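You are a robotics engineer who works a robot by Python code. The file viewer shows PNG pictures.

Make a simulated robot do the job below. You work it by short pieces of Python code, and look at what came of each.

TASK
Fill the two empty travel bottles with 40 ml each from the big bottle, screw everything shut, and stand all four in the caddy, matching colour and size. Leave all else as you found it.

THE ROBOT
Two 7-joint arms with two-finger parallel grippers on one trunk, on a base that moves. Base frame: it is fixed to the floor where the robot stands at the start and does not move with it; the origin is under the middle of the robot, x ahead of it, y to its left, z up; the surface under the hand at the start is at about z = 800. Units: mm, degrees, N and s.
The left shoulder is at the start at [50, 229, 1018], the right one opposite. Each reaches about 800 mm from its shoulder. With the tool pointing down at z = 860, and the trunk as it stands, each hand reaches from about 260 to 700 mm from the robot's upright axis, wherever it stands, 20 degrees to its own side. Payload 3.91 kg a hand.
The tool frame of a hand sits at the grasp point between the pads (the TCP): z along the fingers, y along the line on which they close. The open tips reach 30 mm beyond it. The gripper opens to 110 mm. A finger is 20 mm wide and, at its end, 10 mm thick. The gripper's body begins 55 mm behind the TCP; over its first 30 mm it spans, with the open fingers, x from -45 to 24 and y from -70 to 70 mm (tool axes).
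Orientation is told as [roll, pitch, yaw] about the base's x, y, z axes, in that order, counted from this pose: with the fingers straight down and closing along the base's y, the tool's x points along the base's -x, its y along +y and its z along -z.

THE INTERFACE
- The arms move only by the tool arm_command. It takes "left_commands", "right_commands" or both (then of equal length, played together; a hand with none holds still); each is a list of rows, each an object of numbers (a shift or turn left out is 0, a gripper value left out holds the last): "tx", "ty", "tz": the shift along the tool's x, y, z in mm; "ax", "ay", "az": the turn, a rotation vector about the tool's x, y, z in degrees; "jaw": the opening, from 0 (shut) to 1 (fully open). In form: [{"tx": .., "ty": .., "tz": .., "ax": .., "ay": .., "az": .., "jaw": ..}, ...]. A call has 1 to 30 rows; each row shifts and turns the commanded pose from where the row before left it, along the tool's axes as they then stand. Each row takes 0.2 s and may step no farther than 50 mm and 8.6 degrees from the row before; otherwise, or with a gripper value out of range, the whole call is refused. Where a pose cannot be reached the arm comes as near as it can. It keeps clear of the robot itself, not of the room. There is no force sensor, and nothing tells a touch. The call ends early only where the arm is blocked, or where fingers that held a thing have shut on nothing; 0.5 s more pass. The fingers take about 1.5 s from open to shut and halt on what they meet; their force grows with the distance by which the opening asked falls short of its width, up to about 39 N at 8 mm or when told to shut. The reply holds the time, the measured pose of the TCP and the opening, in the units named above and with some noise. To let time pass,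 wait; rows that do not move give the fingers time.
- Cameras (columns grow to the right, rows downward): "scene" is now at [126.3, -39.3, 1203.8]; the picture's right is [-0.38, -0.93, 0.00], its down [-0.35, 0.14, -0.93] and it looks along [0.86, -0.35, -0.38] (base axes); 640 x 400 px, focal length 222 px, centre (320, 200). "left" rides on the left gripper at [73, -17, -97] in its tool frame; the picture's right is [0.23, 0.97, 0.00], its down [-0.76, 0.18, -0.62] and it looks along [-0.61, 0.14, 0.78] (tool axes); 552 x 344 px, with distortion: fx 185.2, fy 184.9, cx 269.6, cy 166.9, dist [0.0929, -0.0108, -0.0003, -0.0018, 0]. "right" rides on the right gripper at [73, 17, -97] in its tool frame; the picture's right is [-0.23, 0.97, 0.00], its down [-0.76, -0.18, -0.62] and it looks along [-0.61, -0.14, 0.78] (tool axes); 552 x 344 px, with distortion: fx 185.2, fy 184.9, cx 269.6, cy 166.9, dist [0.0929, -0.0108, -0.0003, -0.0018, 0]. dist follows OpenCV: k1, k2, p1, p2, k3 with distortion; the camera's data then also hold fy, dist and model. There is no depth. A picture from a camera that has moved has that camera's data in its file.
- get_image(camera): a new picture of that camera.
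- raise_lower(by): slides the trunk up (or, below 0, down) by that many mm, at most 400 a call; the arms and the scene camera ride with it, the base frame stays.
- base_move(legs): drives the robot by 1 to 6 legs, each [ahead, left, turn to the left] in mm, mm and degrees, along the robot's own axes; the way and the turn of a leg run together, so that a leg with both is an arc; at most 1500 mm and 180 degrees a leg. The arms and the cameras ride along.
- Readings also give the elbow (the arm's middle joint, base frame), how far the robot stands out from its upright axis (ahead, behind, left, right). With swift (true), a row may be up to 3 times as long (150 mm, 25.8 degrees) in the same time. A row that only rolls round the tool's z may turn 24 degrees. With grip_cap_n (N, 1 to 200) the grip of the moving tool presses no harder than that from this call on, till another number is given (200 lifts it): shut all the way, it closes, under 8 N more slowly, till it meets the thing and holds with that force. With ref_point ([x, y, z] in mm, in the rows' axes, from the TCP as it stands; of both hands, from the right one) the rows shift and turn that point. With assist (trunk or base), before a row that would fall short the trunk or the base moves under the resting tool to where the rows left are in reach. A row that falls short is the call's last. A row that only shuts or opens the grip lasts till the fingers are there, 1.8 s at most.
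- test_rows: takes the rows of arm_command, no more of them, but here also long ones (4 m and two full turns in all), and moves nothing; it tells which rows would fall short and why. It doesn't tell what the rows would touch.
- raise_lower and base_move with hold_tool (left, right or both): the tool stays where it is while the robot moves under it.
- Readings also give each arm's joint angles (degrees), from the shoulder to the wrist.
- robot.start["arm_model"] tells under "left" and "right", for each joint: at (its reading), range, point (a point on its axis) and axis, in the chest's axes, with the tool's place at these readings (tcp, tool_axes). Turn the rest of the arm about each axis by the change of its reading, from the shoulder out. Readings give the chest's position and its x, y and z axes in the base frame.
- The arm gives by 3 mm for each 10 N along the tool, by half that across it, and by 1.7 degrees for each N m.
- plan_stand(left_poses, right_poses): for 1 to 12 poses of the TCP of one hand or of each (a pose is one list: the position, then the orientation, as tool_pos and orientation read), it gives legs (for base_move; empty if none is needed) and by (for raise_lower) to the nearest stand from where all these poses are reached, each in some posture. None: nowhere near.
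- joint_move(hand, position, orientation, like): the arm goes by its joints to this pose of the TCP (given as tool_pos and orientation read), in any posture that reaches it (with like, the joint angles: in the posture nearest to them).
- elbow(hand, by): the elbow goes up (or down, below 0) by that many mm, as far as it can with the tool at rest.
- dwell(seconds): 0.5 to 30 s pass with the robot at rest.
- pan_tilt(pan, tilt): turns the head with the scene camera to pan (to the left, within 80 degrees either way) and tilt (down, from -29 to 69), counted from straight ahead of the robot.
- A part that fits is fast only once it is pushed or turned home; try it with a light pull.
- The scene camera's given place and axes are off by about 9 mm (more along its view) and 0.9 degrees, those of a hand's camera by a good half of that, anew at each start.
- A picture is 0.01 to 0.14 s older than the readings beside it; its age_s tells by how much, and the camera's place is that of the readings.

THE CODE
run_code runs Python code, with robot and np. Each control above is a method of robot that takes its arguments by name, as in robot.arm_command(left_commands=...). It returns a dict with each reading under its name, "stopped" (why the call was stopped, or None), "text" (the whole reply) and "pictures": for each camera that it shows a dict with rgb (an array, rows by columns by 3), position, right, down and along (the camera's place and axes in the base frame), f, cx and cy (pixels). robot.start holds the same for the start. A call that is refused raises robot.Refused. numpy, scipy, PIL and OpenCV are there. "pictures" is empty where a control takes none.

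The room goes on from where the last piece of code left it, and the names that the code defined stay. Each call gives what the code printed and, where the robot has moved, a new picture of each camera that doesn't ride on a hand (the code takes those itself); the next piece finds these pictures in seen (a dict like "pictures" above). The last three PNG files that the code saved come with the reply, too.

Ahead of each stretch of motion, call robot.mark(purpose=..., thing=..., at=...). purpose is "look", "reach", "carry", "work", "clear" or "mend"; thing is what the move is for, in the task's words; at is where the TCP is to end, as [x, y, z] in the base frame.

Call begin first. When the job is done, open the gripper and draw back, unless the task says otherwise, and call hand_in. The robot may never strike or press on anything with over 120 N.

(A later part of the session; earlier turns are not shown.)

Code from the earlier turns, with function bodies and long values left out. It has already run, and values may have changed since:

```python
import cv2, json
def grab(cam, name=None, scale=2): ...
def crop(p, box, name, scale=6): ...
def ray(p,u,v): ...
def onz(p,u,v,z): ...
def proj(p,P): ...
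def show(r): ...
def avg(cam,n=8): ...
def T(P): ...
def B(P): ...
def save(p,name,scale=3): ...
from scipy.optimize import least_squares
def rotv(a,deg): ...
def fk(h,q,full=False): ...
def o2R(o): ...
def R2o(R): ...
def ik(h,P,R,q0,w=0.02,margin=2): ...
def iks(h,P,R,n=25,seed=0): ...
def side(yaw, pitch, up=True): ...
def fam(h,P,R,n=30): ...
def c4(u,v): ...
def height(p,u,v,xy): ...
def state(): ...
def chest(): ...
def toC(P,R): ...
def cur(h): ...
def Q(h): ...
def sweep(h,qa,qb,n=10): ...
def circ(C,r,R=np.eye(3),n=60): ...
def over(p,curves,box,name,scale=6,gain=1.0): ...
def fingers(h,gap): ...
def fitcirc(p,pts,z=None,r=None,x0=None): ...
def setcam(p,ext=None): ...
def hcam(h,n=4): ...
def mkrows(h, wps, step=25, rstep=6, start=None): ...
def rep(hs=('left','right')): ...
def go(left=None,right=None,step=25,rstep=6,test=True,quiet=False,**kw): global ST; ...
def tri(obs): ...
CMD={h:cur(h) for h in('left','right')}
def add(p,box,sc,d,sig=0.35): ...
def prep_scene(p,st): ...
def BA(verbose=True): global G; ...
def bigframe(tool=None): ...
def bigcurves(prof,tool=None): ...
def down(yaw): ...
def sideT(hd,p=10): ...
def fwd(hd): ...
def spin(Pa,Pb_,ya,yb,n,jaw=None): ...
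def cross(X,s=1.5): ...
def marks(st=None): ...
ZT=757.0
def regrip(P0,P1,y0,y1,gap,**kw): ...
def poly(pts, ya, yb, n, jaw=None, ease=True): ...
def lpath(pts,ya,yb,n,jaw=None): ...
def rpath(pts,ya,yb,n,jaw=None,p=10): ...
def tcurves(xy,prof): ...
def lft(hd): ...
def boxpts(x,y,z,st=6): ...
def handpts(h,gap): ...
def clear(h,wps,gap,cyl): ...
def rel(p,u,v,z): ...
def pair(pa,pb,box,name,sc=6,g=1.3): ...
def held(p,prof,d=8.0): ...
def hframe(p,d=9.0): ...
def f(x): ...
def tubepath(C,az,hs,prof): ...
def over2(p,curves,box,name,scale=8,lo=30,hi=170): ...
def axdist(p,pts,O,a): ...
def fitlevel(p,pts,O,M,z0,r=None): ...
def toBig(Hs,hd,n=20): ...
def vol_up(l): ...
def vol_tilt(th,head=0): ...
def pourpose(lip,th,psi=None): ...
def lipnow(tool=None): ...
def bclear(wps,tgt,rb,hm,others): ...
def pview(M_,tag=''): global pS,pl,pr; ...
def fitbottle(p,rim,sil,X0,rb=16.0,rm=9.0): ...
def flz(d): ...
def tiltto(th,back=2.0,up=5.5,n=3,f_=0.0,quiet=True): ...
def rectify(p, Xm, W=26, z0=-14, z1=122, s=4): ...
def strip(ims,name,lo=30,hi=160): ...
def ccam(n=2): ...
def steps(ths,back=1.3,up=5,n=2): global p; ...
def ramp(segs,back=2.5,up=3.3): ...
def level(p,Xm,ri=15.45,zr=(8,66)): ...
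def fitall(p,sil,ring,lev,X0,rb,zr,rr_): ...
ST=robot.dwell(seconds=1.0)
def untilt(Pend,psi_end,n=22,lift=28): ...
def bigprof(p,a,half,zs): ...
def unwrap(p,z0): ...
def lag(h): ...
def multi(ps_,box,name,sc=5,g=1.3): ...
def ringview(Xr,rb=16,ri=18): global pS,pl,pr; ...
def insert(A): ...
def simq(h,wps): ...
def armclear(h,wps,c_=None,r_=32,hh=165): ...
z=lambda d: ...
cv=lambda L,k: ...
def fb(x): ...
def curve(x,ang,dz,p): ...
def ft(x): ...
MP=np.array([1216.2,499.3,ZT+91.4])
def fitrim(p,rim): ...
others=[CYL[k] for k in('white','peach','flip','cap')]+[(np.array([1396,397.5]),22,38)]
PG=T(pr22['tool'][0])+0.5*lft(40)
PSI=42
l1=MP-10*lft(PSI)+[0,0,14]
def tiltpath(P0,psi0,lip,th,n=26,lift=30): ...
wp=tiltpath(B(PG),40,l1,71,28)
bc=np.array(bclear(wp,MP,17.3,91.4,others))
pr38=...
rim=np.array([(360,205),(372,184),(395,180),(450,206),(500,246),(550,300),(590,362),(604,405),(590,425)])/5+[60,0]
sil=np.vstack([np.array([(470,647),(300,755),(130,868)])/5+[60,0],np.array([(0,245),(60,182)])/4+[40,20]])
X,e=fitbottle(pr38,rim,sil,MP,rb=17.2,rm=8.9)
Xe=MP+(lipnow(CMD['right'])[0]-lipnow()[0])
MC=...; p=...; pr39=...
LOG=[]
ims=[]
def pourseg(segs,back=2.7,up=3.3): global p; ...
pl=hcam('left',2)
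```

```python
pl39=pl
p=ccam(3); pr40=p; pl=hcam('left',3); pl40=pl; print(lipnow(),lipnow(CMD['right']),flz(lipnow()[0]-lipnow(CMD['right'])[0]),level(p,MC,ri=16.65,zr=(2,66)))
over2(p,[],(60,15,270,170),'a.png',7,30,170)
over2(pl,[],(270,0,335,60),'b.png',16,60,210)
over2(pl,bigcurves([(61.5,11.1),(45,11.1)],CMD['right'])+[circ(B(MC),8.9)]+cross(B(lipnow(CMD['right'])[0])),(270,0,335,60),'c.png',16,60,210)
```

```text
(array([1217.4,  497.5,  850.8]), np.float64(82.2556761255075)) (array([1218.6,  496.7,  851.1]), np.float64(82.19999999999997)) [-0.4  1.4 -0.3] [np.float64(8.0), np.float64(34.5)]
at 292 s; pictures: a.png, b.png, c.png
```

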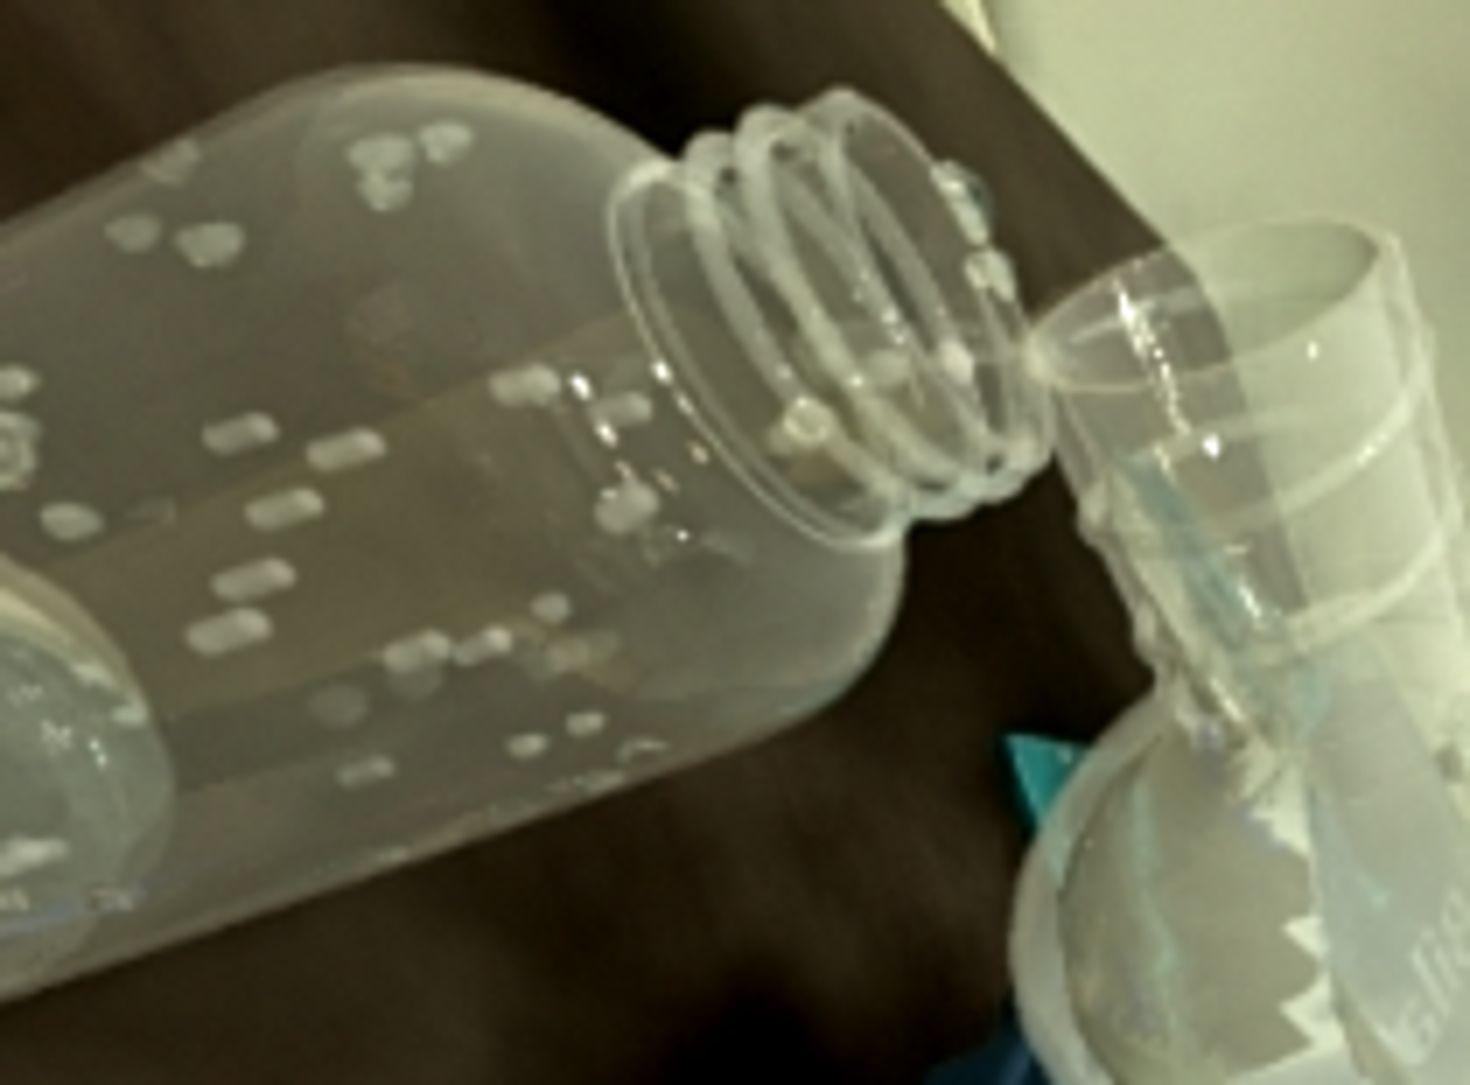

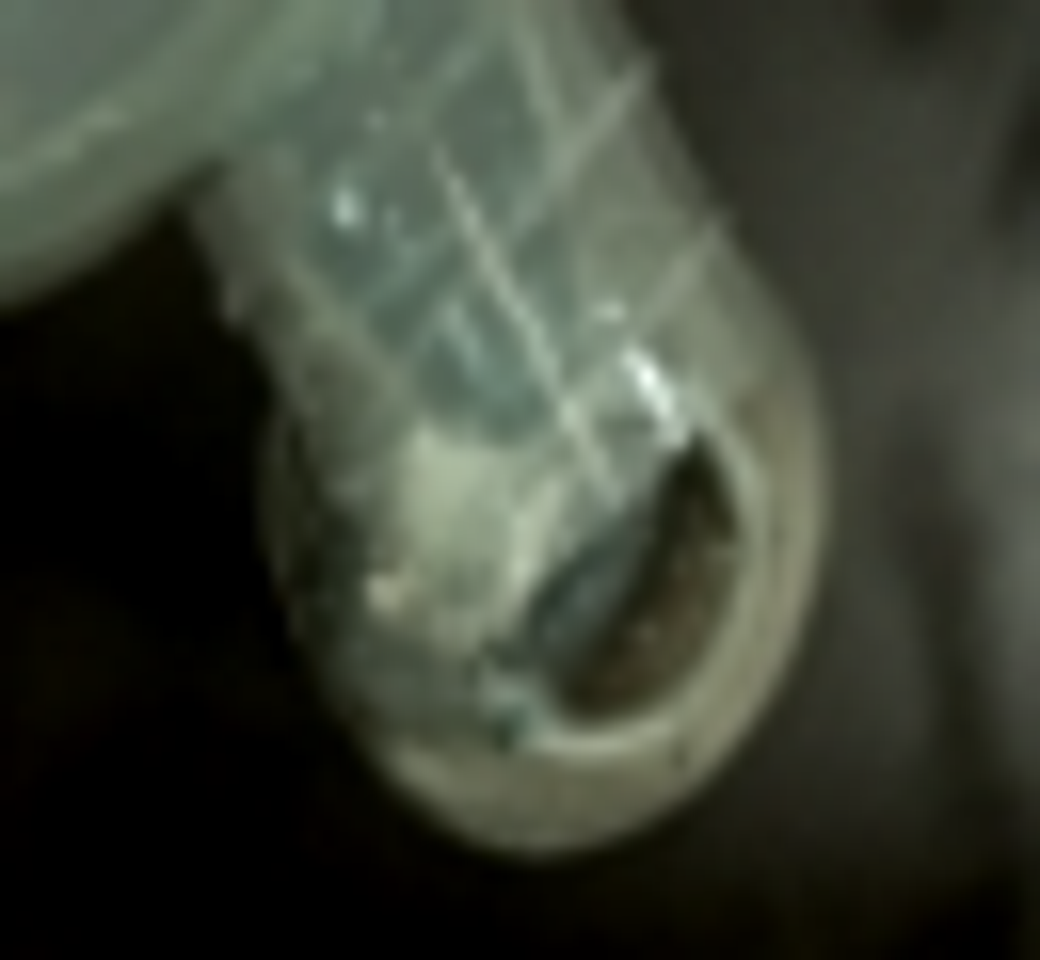

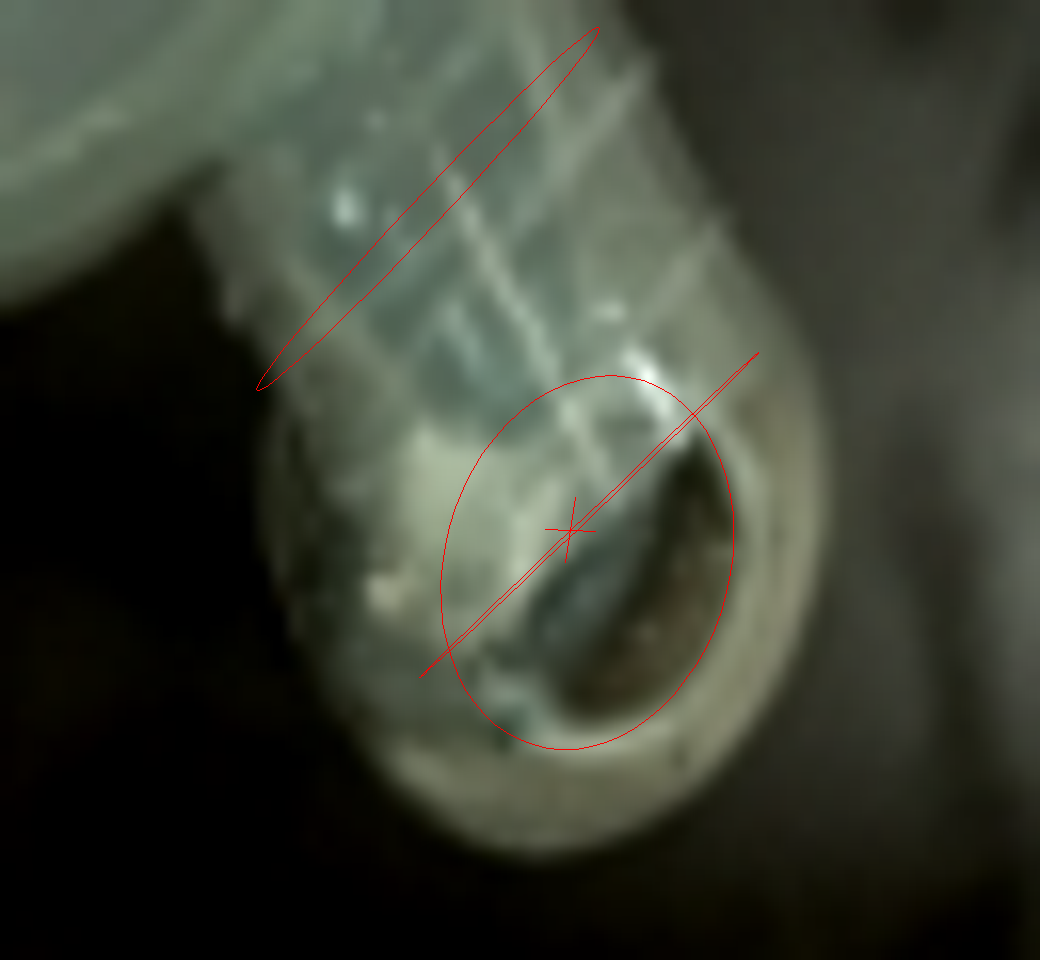

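```python
rim=np.array([(843,88),(880,108),(920,160),(1052,400),(1045,450)])/7+[60,15]
sil=np.array([(0,220),(130,152),(240,98),(0,1000),(400,860),(750,735)])/7+[60,15]
X,e=fitbottle(pr40,rim,sil,MC,rb=17.2,rm=8.9); print(X,flz(X-MC),e)
MV=X.copy()
MC=MC+np.clip(0.6*(X-MC),-0.8,0.8); ims=[]
def pourseg(segs,back=2.8,up=3.2):
    global p
    ramp(segs,back=back,up=up); p=ccam(1); th=segs[-1][0]; lv=level(p,MV,ri=16.65,zr=(2,66)); LOG.append((th,p,lv)); ims.append(rectify(p,MV,s=6)); print(th,ST['t'],round(lipnow()[1],2),lv)
    return lv
pourseg([(82.9,30)])
pourseg([(83.55,30)])
strip(ims,'b.png'); over(p,[circ(B(MC),8.9)],(60,20,320,200),'a.png',5,1.3)
pl=hcam('left',1); over(pl,[],(230,0,380,130),'c.png',7,1.3)
```

```text
[1217.   499.6  848.9] [0.7 0.5 1. ] 0.9152918249761692
82.9 302.0 82.59 [np.float64(9.5), np.float64(39.25)]
83.55 308.6 83.03 [np.float64(14.5), np.float64(41.75)]
at 310 s; pictures: scene, b.png, a.png, c.png
```

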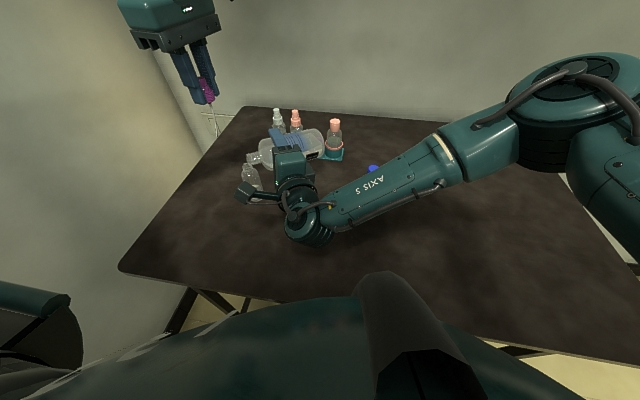

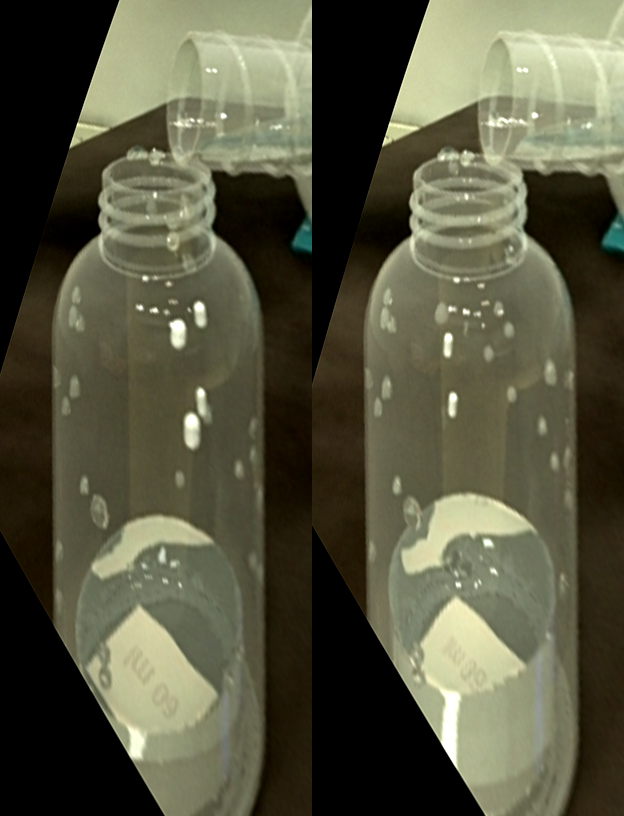

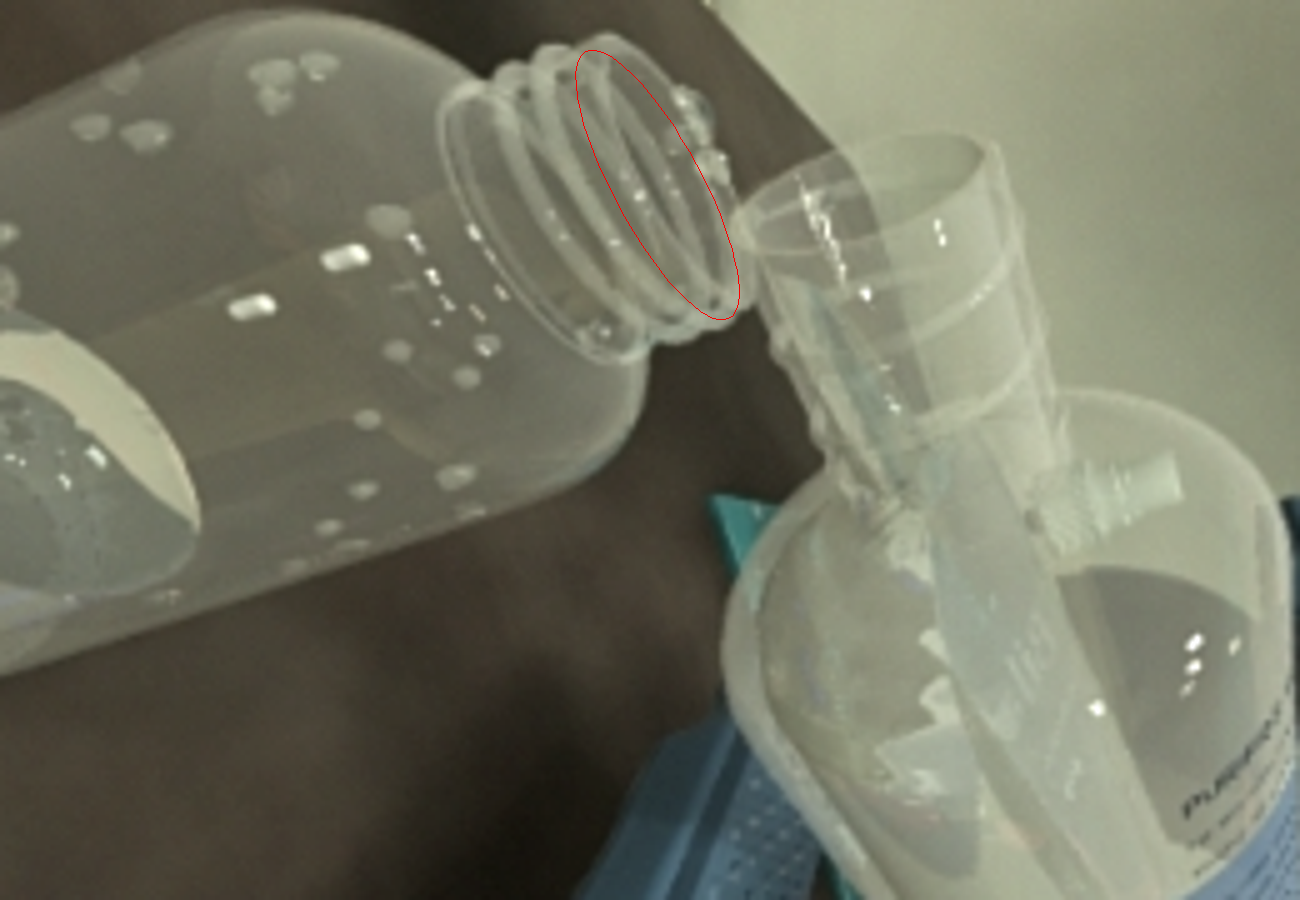

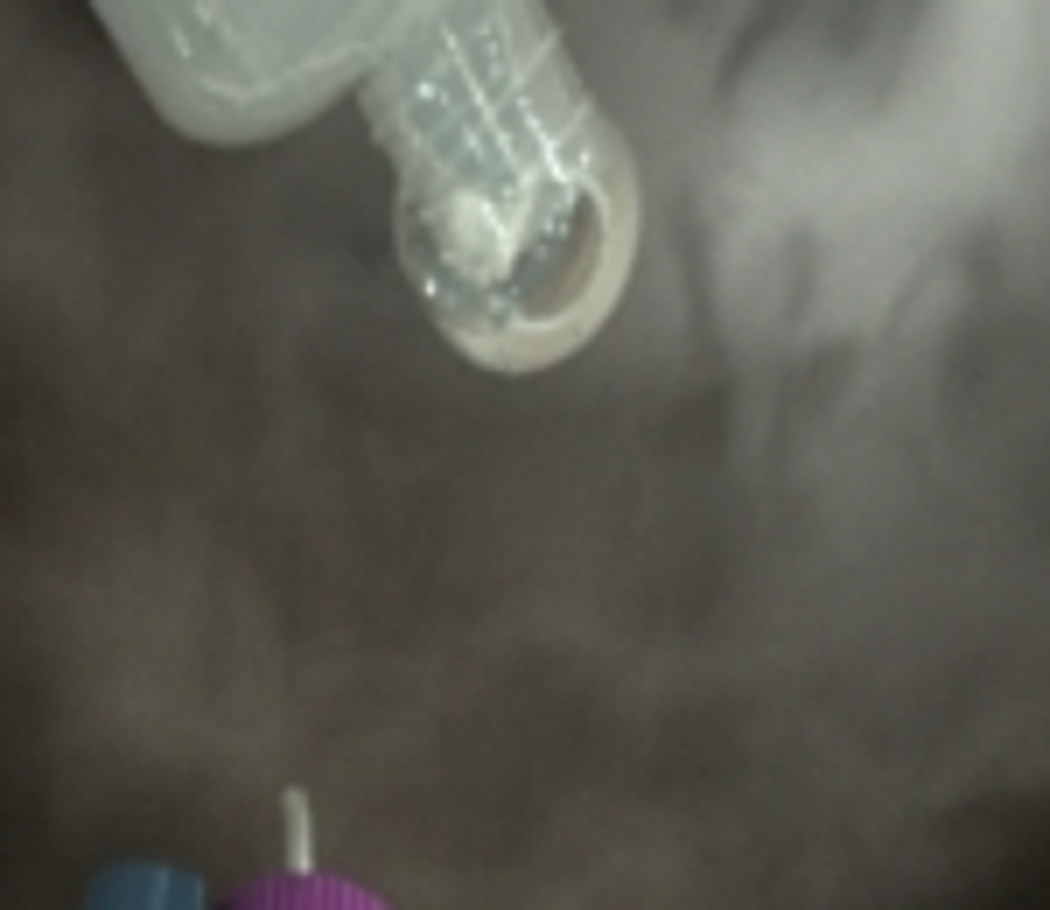

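```python
def level2(p,Xm,ri=16.65,zr=(8,60)):
    O=B([Xm[0],Xm[1],Xm[2]-91.4]); d=O-p['position']; a0=np.arctan2(d[1],d[0]); im=p['rgbf'].astype(np.float32)
    zs=np.arange(zr[0],zr[1],0.1); out=[]
    for a in (a0,a0+np.pi):
        t,z_=np.meshgrid(a+np.linspace(-0.8,0.8,33),zs); P=O+np.stack([ri*np.cos(t),ri*np.sin(t),z_],-1)
        uv=(proj(p,P.reshape(-1,3))-0.5).reshape(*t.shape,2).astype(np.float32); v=cv2.remap(im,uv[...,0],uv[...,1],cv2.INTER_LINEAR)
        g=np.zeros(len(zs)); g[7:-7]=np.sqrt(np.linalg.norm(v[14:]-v[:-14],axis=2)).mean(1)**2; out.append(g)
    from scipy.ndimage import maximum_filter1d
    k=(np.sqrt(maximum_filter1d(out[0],25)*maximum_filter1d(out[1],25))+0.05*(out[0]+out[1])).argmax(); sl=slice(max(k-25,0),k+25)
    return [round(float(zs[sl][g[sl].argmax()]),1) for g in out]
rim=np.array([(608,32),(640,50),(668,88),(757,280),(750,312)])/5+[60,20]
sil=np.array([(0,120),(100,70),(180,33),(0,675),(300,577),(520,503)])/5+[60,20]
MV,e=fitbottle(p,rim,sil,MC,rb=17.2,rm=8.9); print(MV,flz(MV-MC),e,flz(lipnow(CMD['right'])[0]-MV))
for th,p_,_ in LOG[-2:]: print(th,level2(p_,MV))
ims=[]
def pourseg(segs,back=2.8,up=3.8):
    global p
    ramp(segs,back=back,up=up); p=ccam(1); th=segs[-1][0]; lv=level2(p,MV); LOG.append((th,p,lv)); ims.append(rectify(p,MV,s=6)); print(th,ST['t'],round(lipnow()[1],2),lv)
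    return lv
MC=MC-0.7*fwd(PSI)
pourseg([(84.15,30)])
strip(ims,'b.png'); over(p,[circ(B(MV),8.9),circ(B(MV+[0,0,np.mean(LOG[-1][2])-91.4]),16.65)],(30,10,290,190),'a.png',5,1.3)
pl=hcam('left',1); over(pl,[],(230,0,380,130),'c.png',7,1.3)
```

```text
[1216.7  499.2  850.3] [-0.2  0.2  1.9] 1.2373083599289254 [ 0.2 -3.   1.3]
82.9 [16.5, 19.7]
83.55 [21.0, 23.6]
84.15 319.4 83.78 [27.8, 30.7]
at 320 s; pictures: scene, b.png, a.png, c.png
```

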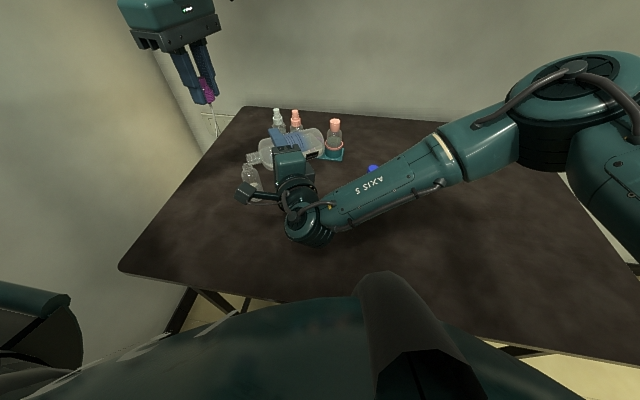

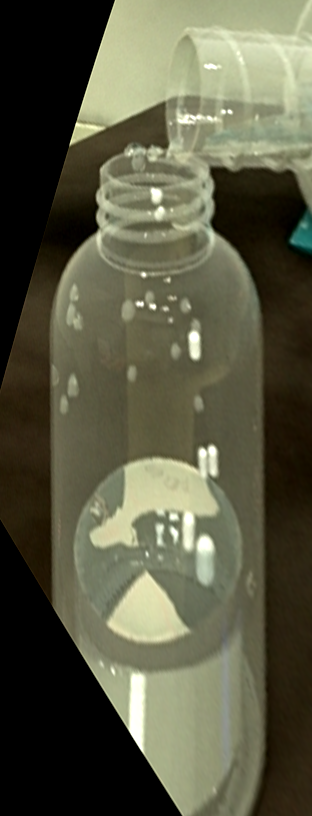

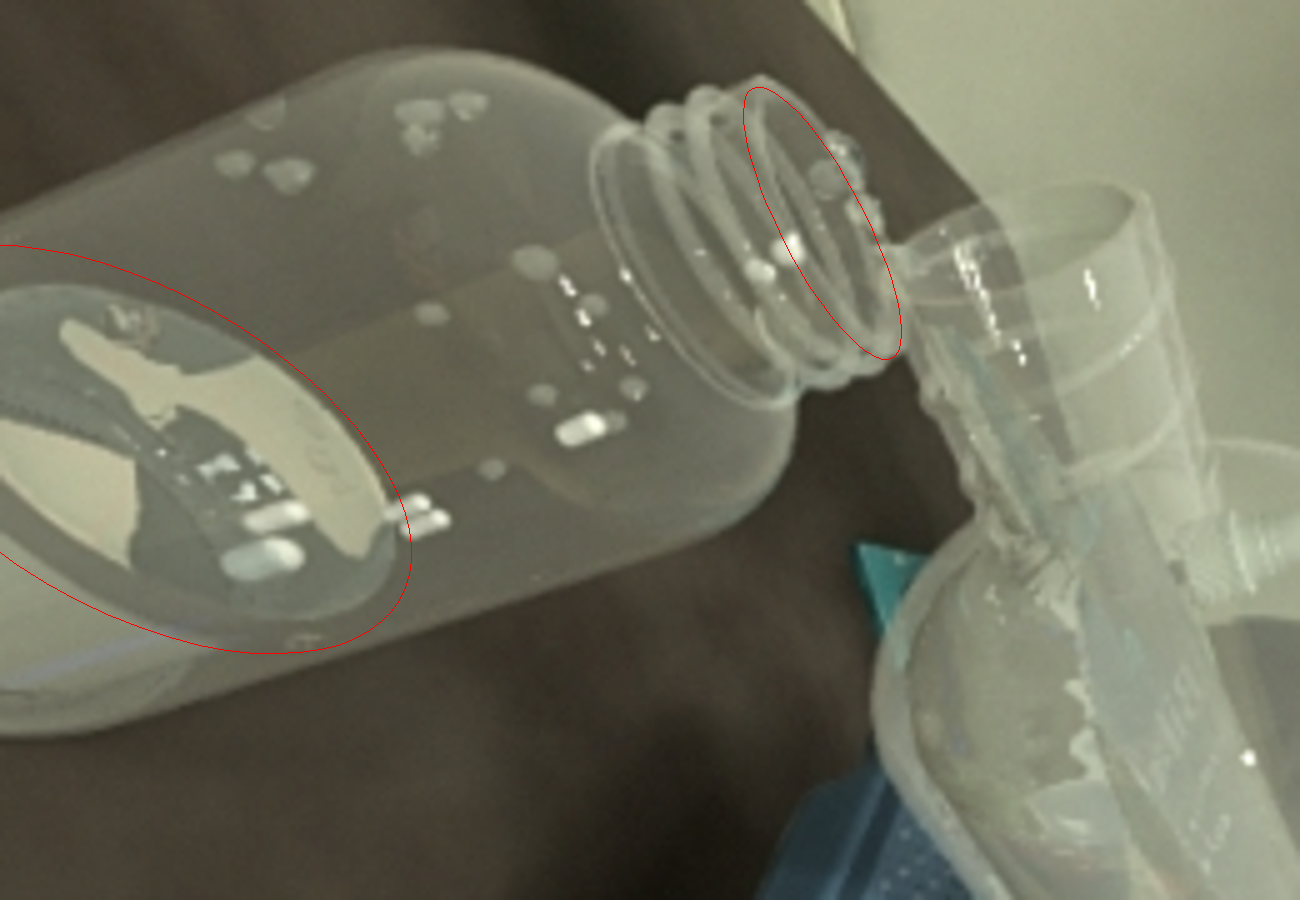

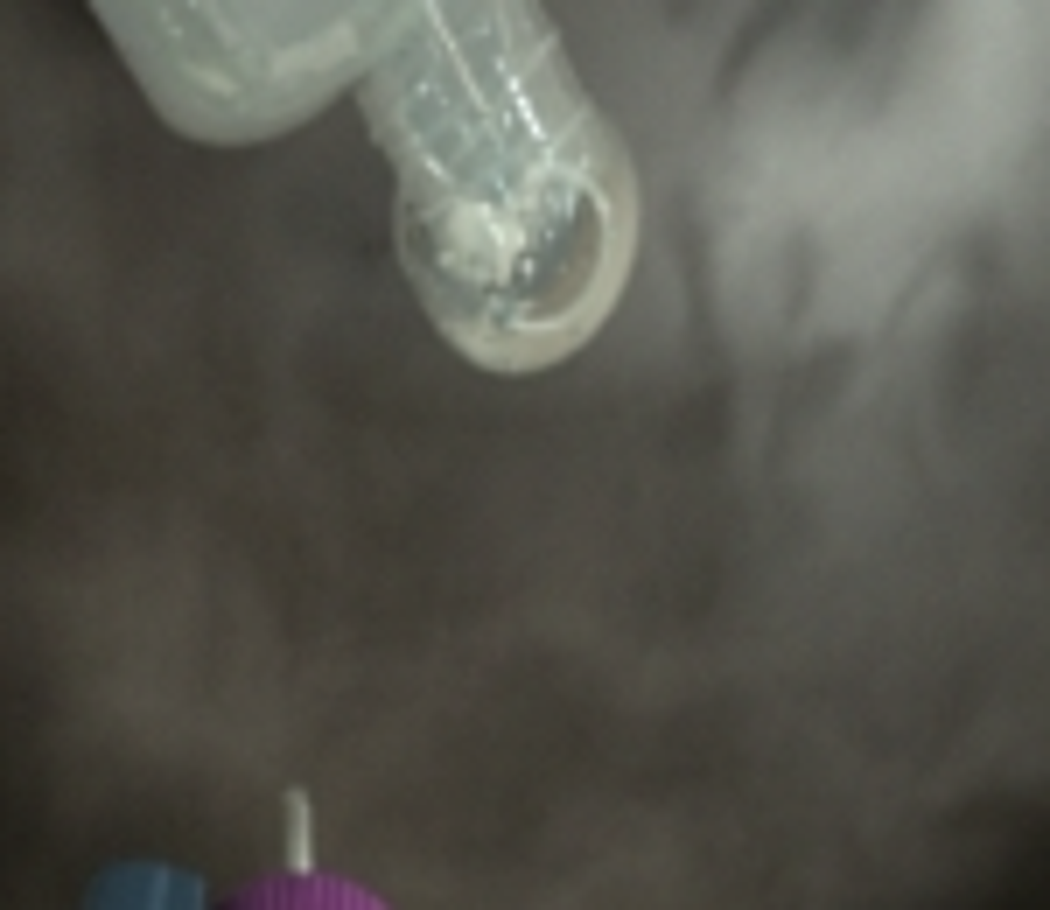

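```python
p=ccam(3); pr41=p; print(level2(p,MV),level2(p,MV,ri=14))
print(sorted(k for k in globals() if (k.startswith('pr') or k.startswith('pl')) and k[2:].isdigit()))
over2(p,[],(0,10,230,180),'a.png',6,30,170)
multi([globals()[k] for k in ('pr23','pr24','pr25') if k in globals()],(215,70,320,225),'b.png',5,1.5)
multi([globals()[k] for k in ('pr20','pr21') if k in globals()],(0,10,230,180),'c.png',4,1.5)
```

```text
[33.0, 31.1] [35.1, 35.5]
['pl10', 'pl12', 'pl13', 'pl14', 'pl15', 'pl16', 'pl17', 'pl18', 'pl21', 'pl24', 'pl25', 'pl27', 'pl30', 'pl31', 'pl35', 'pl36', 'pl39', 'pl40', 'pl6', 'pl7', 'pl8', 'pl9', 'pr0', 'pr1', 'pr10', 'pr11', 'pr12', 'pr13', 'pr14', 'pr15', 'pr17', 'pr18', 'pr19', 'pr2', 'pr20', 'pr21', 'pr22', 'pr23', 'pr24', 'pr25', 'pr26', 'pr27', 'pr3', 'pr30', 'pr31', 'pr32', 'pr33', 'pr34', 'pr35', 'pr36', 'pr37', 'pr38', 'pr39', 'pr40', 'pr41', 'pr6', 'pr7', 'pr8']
at 324 s; pictures: a.png, b.png, c.png
```

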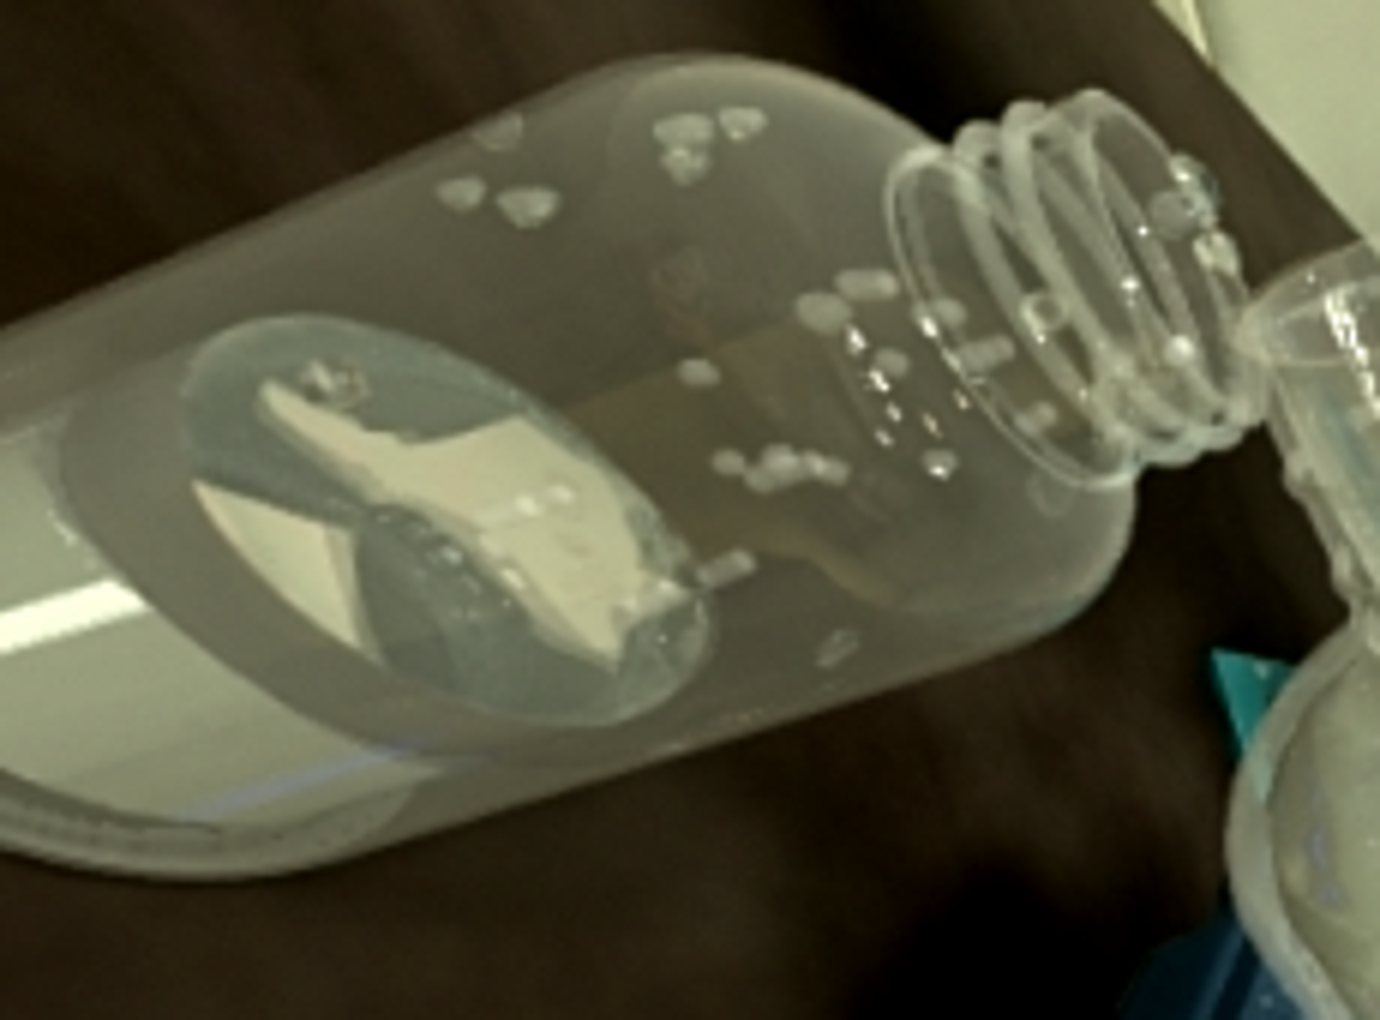

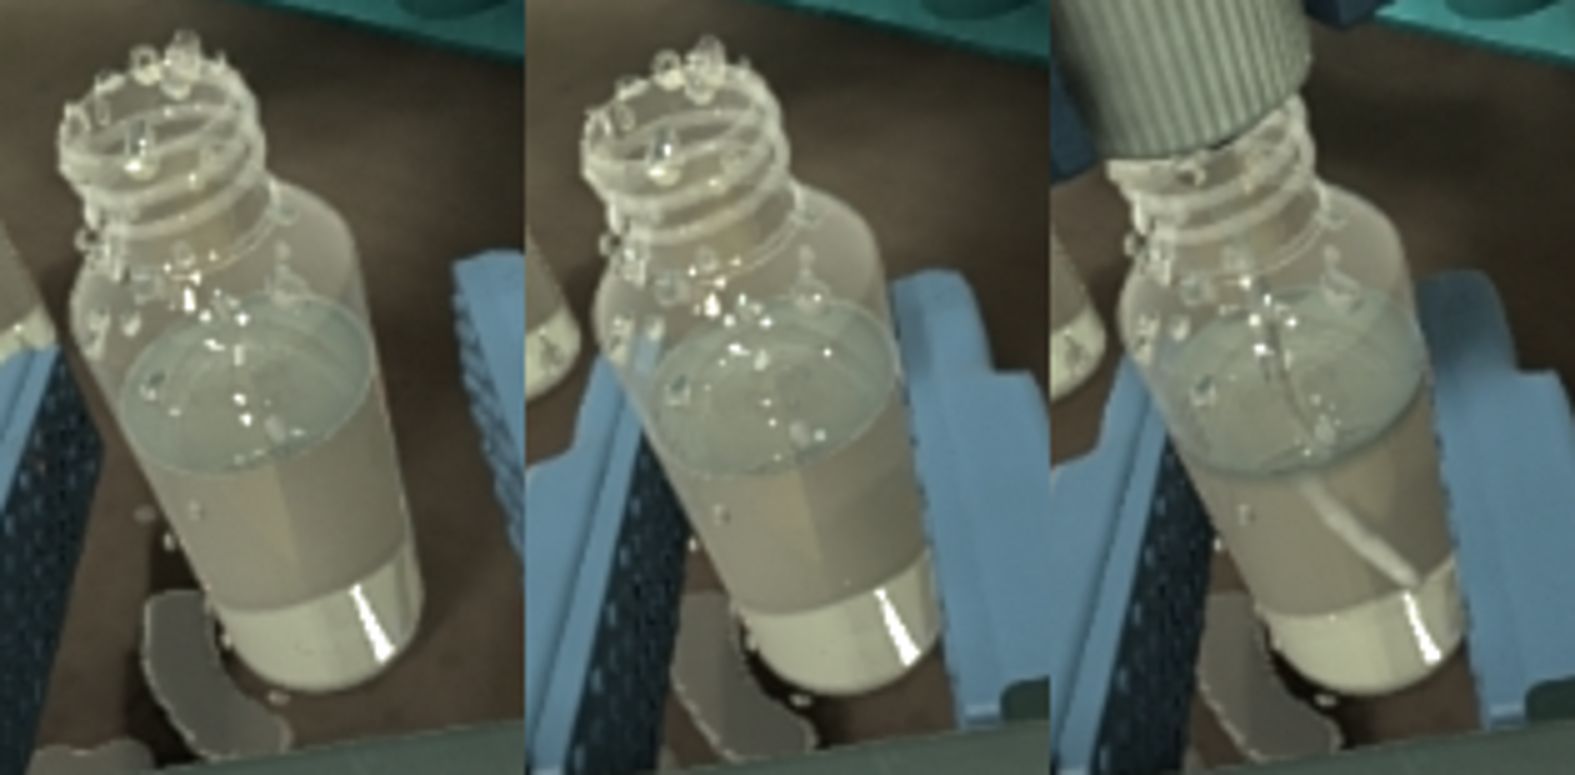

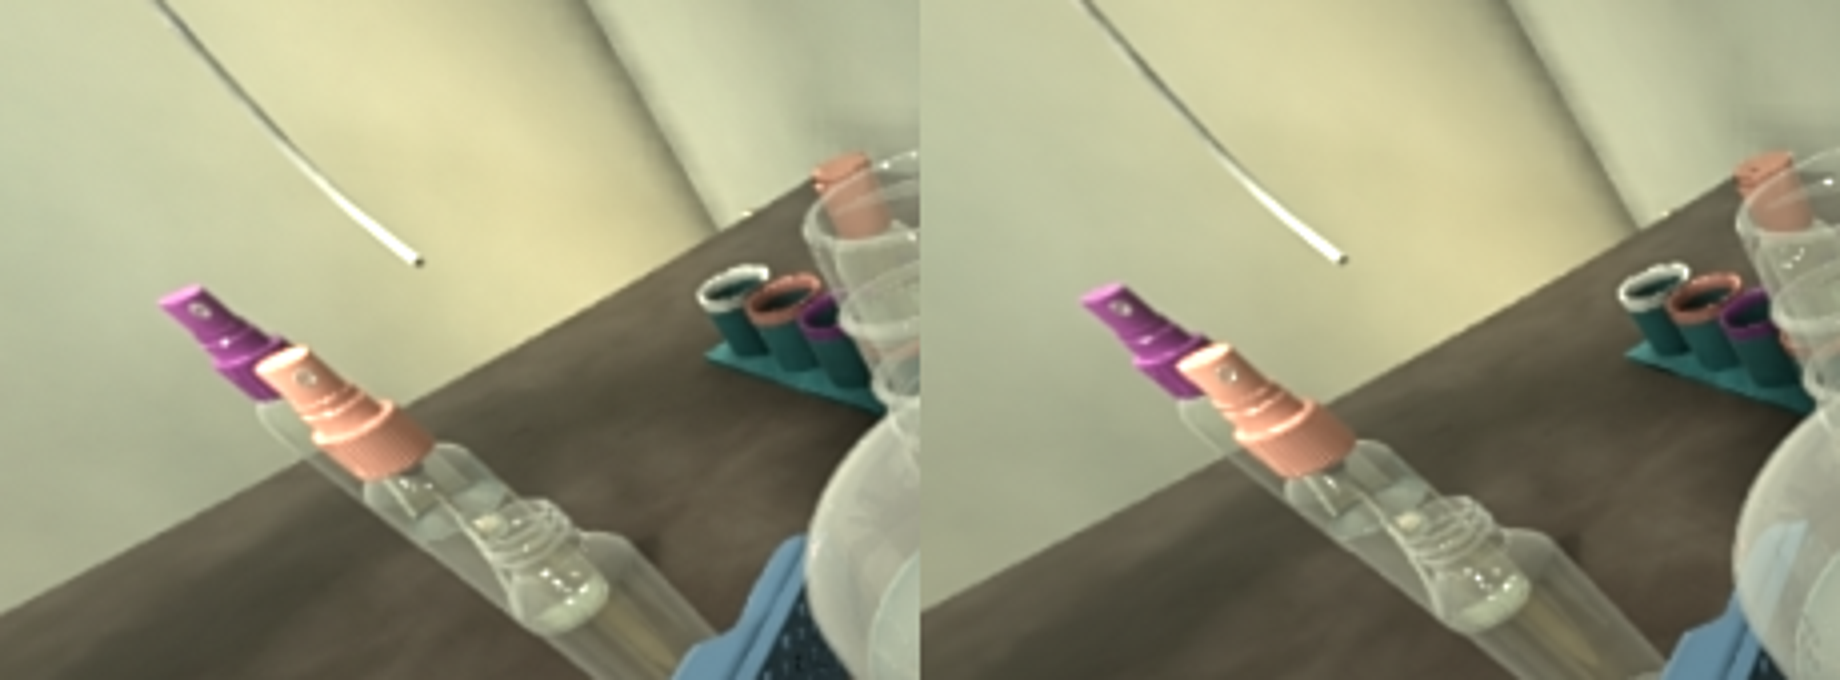

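```python
rim=np.array([(1092,88),(1130,108),(1168,158),(1270,385),(1262,420)])/6+[0,10]
sil=np.array([(0,330),(300,195),(560,82),(400,848),(700,750),(1000,650)])/6+[0,10]
MV,e=fitbottle(pr41,rim,sil,MC,rb=17.2,rm=8.9); print(MV,flz(MV-MC),e,flz(lipnow(CMD['right'])[0]-MV),level2(pr41,MV,ri=14))
ims=[]
def pourseg(segs,back=2.8,up=4.0,lo=30):
    global p
    ramp(segs,back=back,up=up); p=ccam(1); th=segs[-1][0]; lv=level2(p,MV,ri=14,zr=(lo,lo+20)); LOG.append((th,p,lv)); print(round(th,2),ST['t'],round(lipnow()[1],2),lv)
    return np.mean(lv)
th=84.55; L=pourseg([(th,20)],lo=33)
for i in range(10):
    if L>=46.0: break
    n=int(np.clip((46.4-L)/0.9*5-3,1,12)); th+=0.018*n; L=pourseg([(th,n)],lo=L-4)
ramp([(th-1.2,2),(th-4,4)],back=2.8,up=4.8); TH=th-4
p=ccam(4); pr42=p; print(level2(p,MV,ri=14,zr=(30,62)))
strip([rectify(q,MV,s=5) for _,q,_ in LOG[-4:]]+[rectify(p,MV,s=5)],'b.png'); over2(p,[],(0,10,290,190),'a.png',5,30,170)
pl=hcam('left',2); over(pl,[],(230,0,380,130),'c.png',7,1.3)
```

```text
[1215.5  498.8  851.5] [-0.7  0.6  3. ] 1.478548689453989 [ 0.7 -3.4  0.8] [35.1, 36.1]
84.55 331.5 83.83 [41.1, 41.7]
84.77 334.1 84.22 [42.9, 44.1]
84.98 336.6 84.22 [44.9, 45.4]
85.04 337.3 84.22 [45.4, 46.3]
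85.05 337.6 84.22 [45.7, 45.9]
85.07 338.0 84.22 [45.9, 46.2]
[44.7, 43.8]
at 340 s; pictures: scene, b.png, a.png, c.png
```

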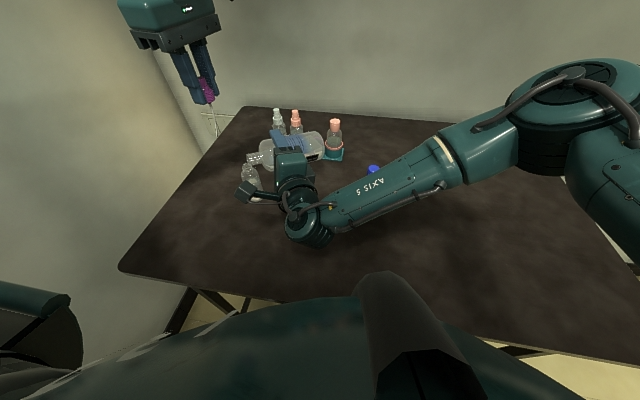

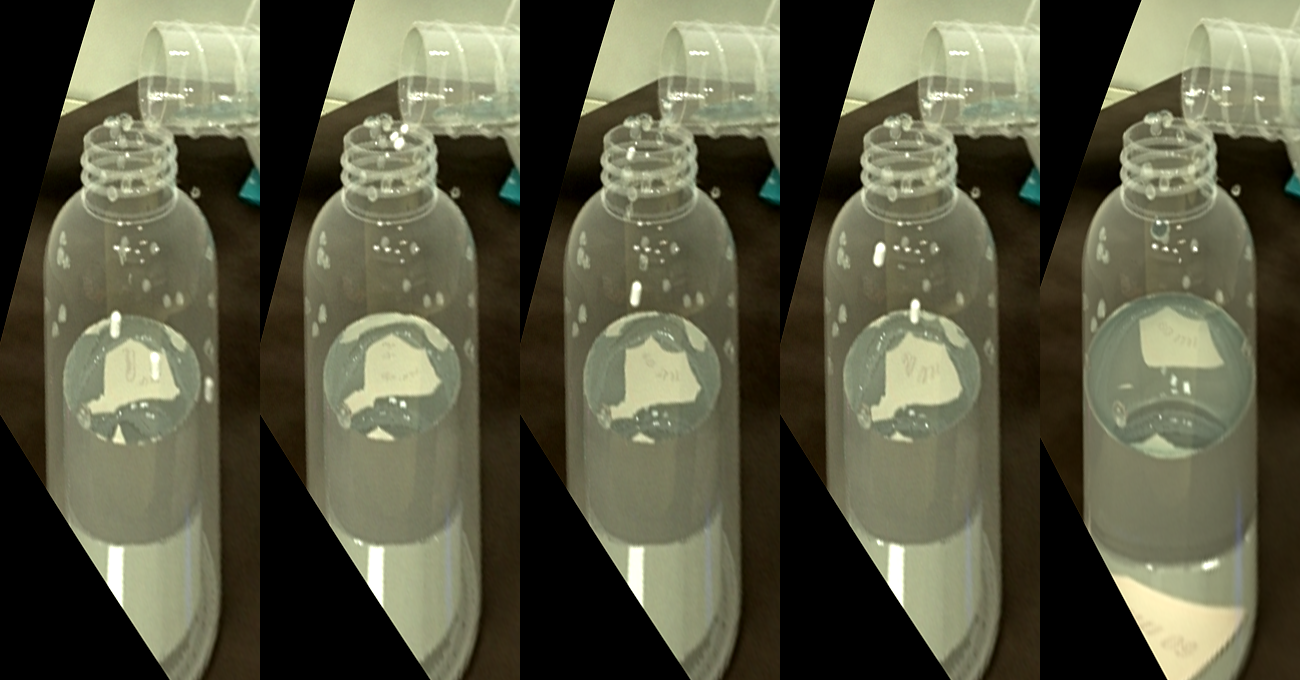

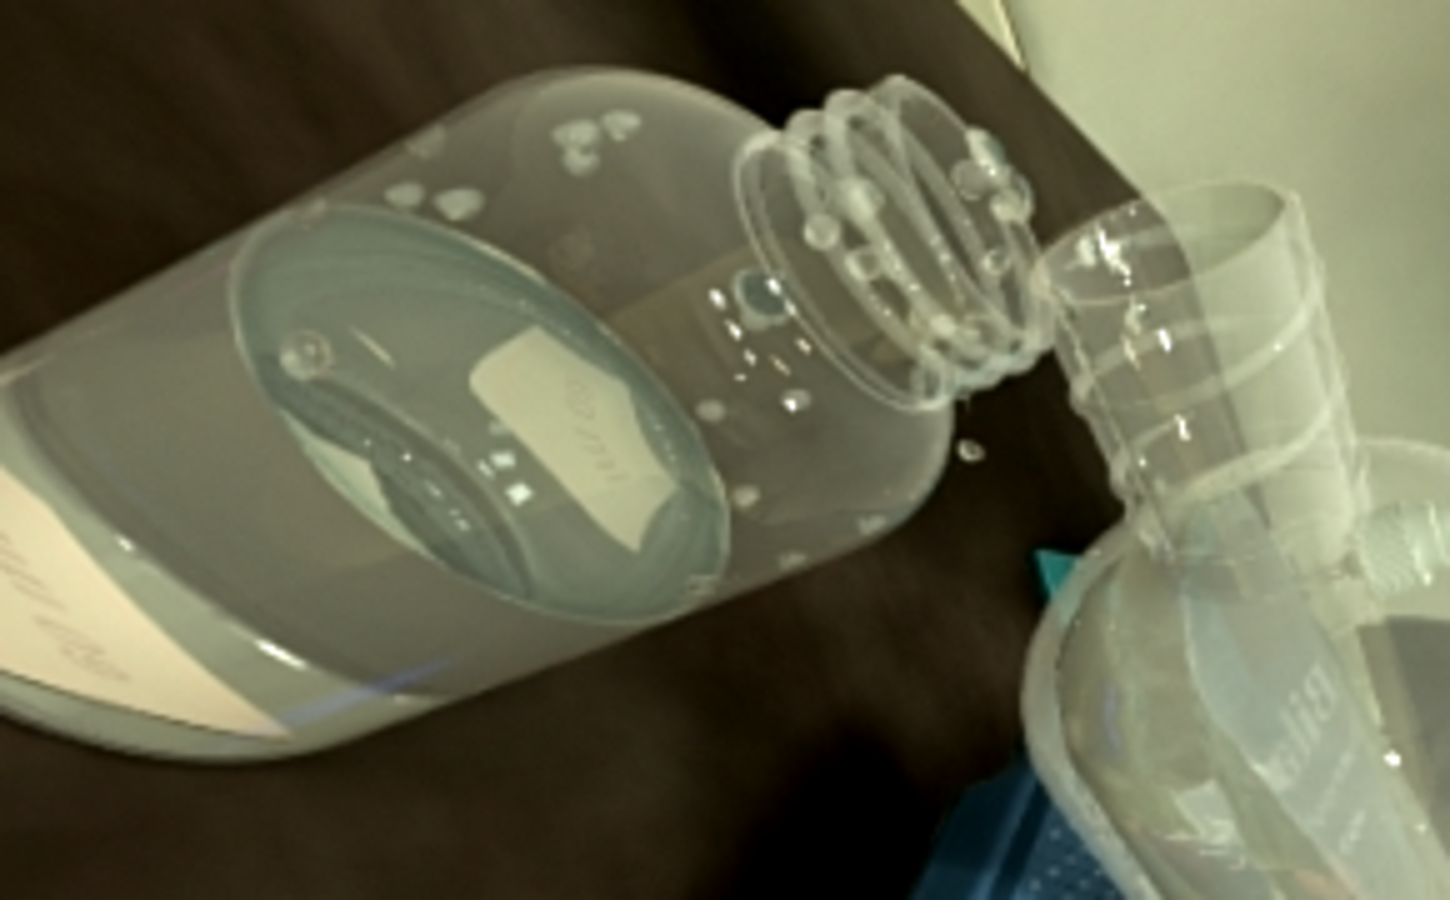

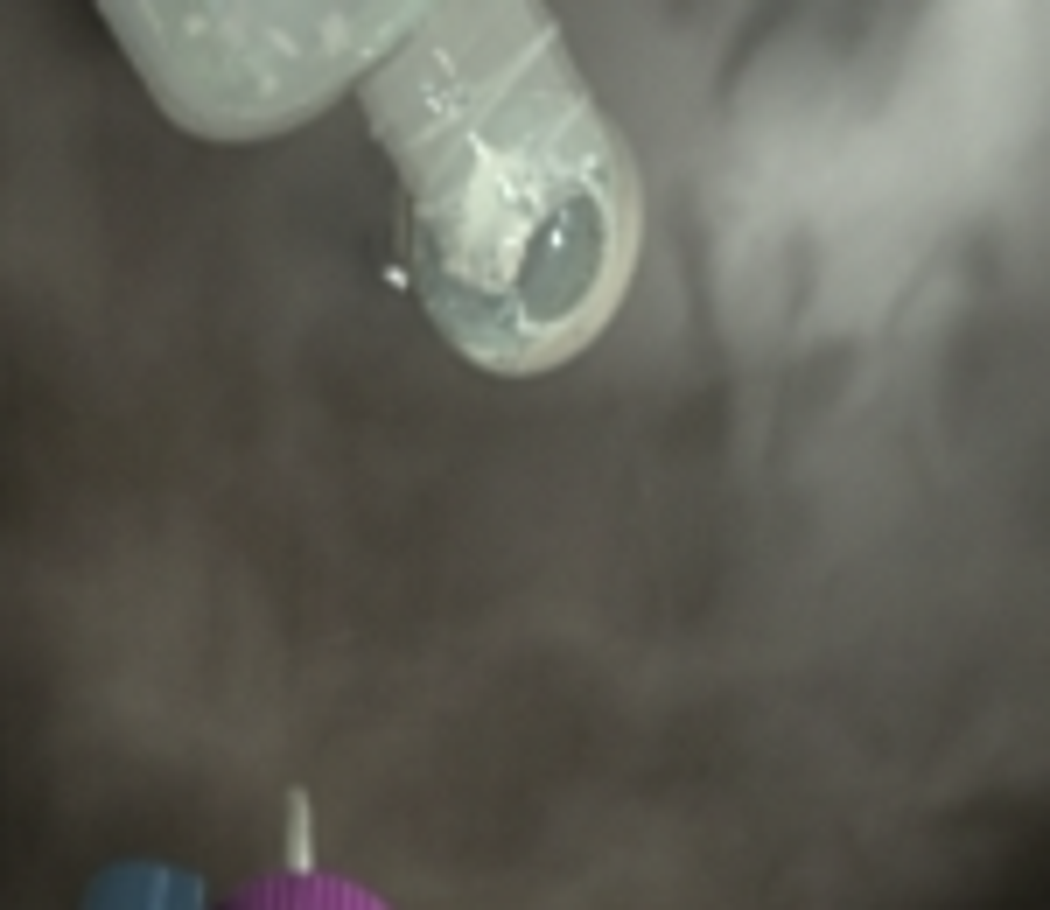

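```python
p=ccam(8); pr43=p; print(lipnow(),lipnow(CMD['right']))
rim=np.array([(895,73),(925,88),(958,122),(1055,320),(1047,352)])/5+[0,10]
sil=np.array([(0,357),(200,250),(420,127),(400,723),(600,645),(830,555)])/5+[0,10]
lev=np.array([(229,290),(250,238),(340,205),(450,229),(550,283),(640,360),(705,445),(730,525),(705,592),(630,622),(520,603),(420,548),(330,478),(260,385)])/5+[0,10]
bot=np.array([(0,712),(100,750),(200,766),(290,757)])/5+[0,10]
for nm,tool in(('cmd',CMD['right']),('meas',cur('right'))):
    q=dict(pr42); q['tool']=tool; q=setcam(q)
    for rb in (17.2,17.5):
        def f(x):
            O=B(x[:3]); res=list((np.abs(axdist(q,sil,O,np.array([0,0,1.])))-rb)*2.5)
            for pts,z_,r_ in((rim,x[5],x[6]),(lev,x[3],x[4])):
                c_=proj(q,circ(O+[0,0,z_],r_,n=2000)); res+=[np.linalg.norm(c_-uv,axis=1).min() for uv in pts]
            for u,v in bot:   # heel: torus with 3 mm radius
                o,d=ray(q,u,v); C=circ(O+[0,0,3],rb-3,n=720); res.append(2*(np.linalg.norm(np.cross(C-o,d),axis=1).min()-3))
            return res
        s=least_squares(f,[MV[0],MV[1],ZT+1,47,16.6,91.4,8.9],diff_step=1e-5); x=s.x
        print(nm,rb,np.round(x,2).tolist(),round(np.abs(s.fun).max(),2),'vol',np.pi*x[4]**2*(x[3]-1.0)/1000)
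over2(p,[circ(B(x[:3])+[0,0,x[3]],x[4])],(0,10,290,190),'a.png',5,30,170)
pair(pr39,p,(190,40,330,200),'b.png',6,1.4)
```

```text
(array([1219.6,  495.8,  849.6]), np.float64(80.88902195243939)) (array([1218.3,  496.7,  853.2]), np.float64(81.07199999999996))
cmd 17.2 [1216.11, 499.48, 760.69, 45.95, 16.88, 91.0, 9.23] 0.9 vol 40.245416952413485
cmd 17.5 [1217.4, 500.26, 758.44, 46.78, 17.19, 92.66, 9.4] 0.94 vol 42.48960766877994
meas 17.2 [1216.97, 498.46, 756.83, 46.28, 16.81, 91.35, 9.17] 0.85 vol 40.202022226837194
meas 17.5 [1218.29, 499.26, 754.46, 47.18, 17.12, 93.09, 9.34] 0.86 vol 42.546287830730414
at 340 s; pictures: a.png, b.png
```

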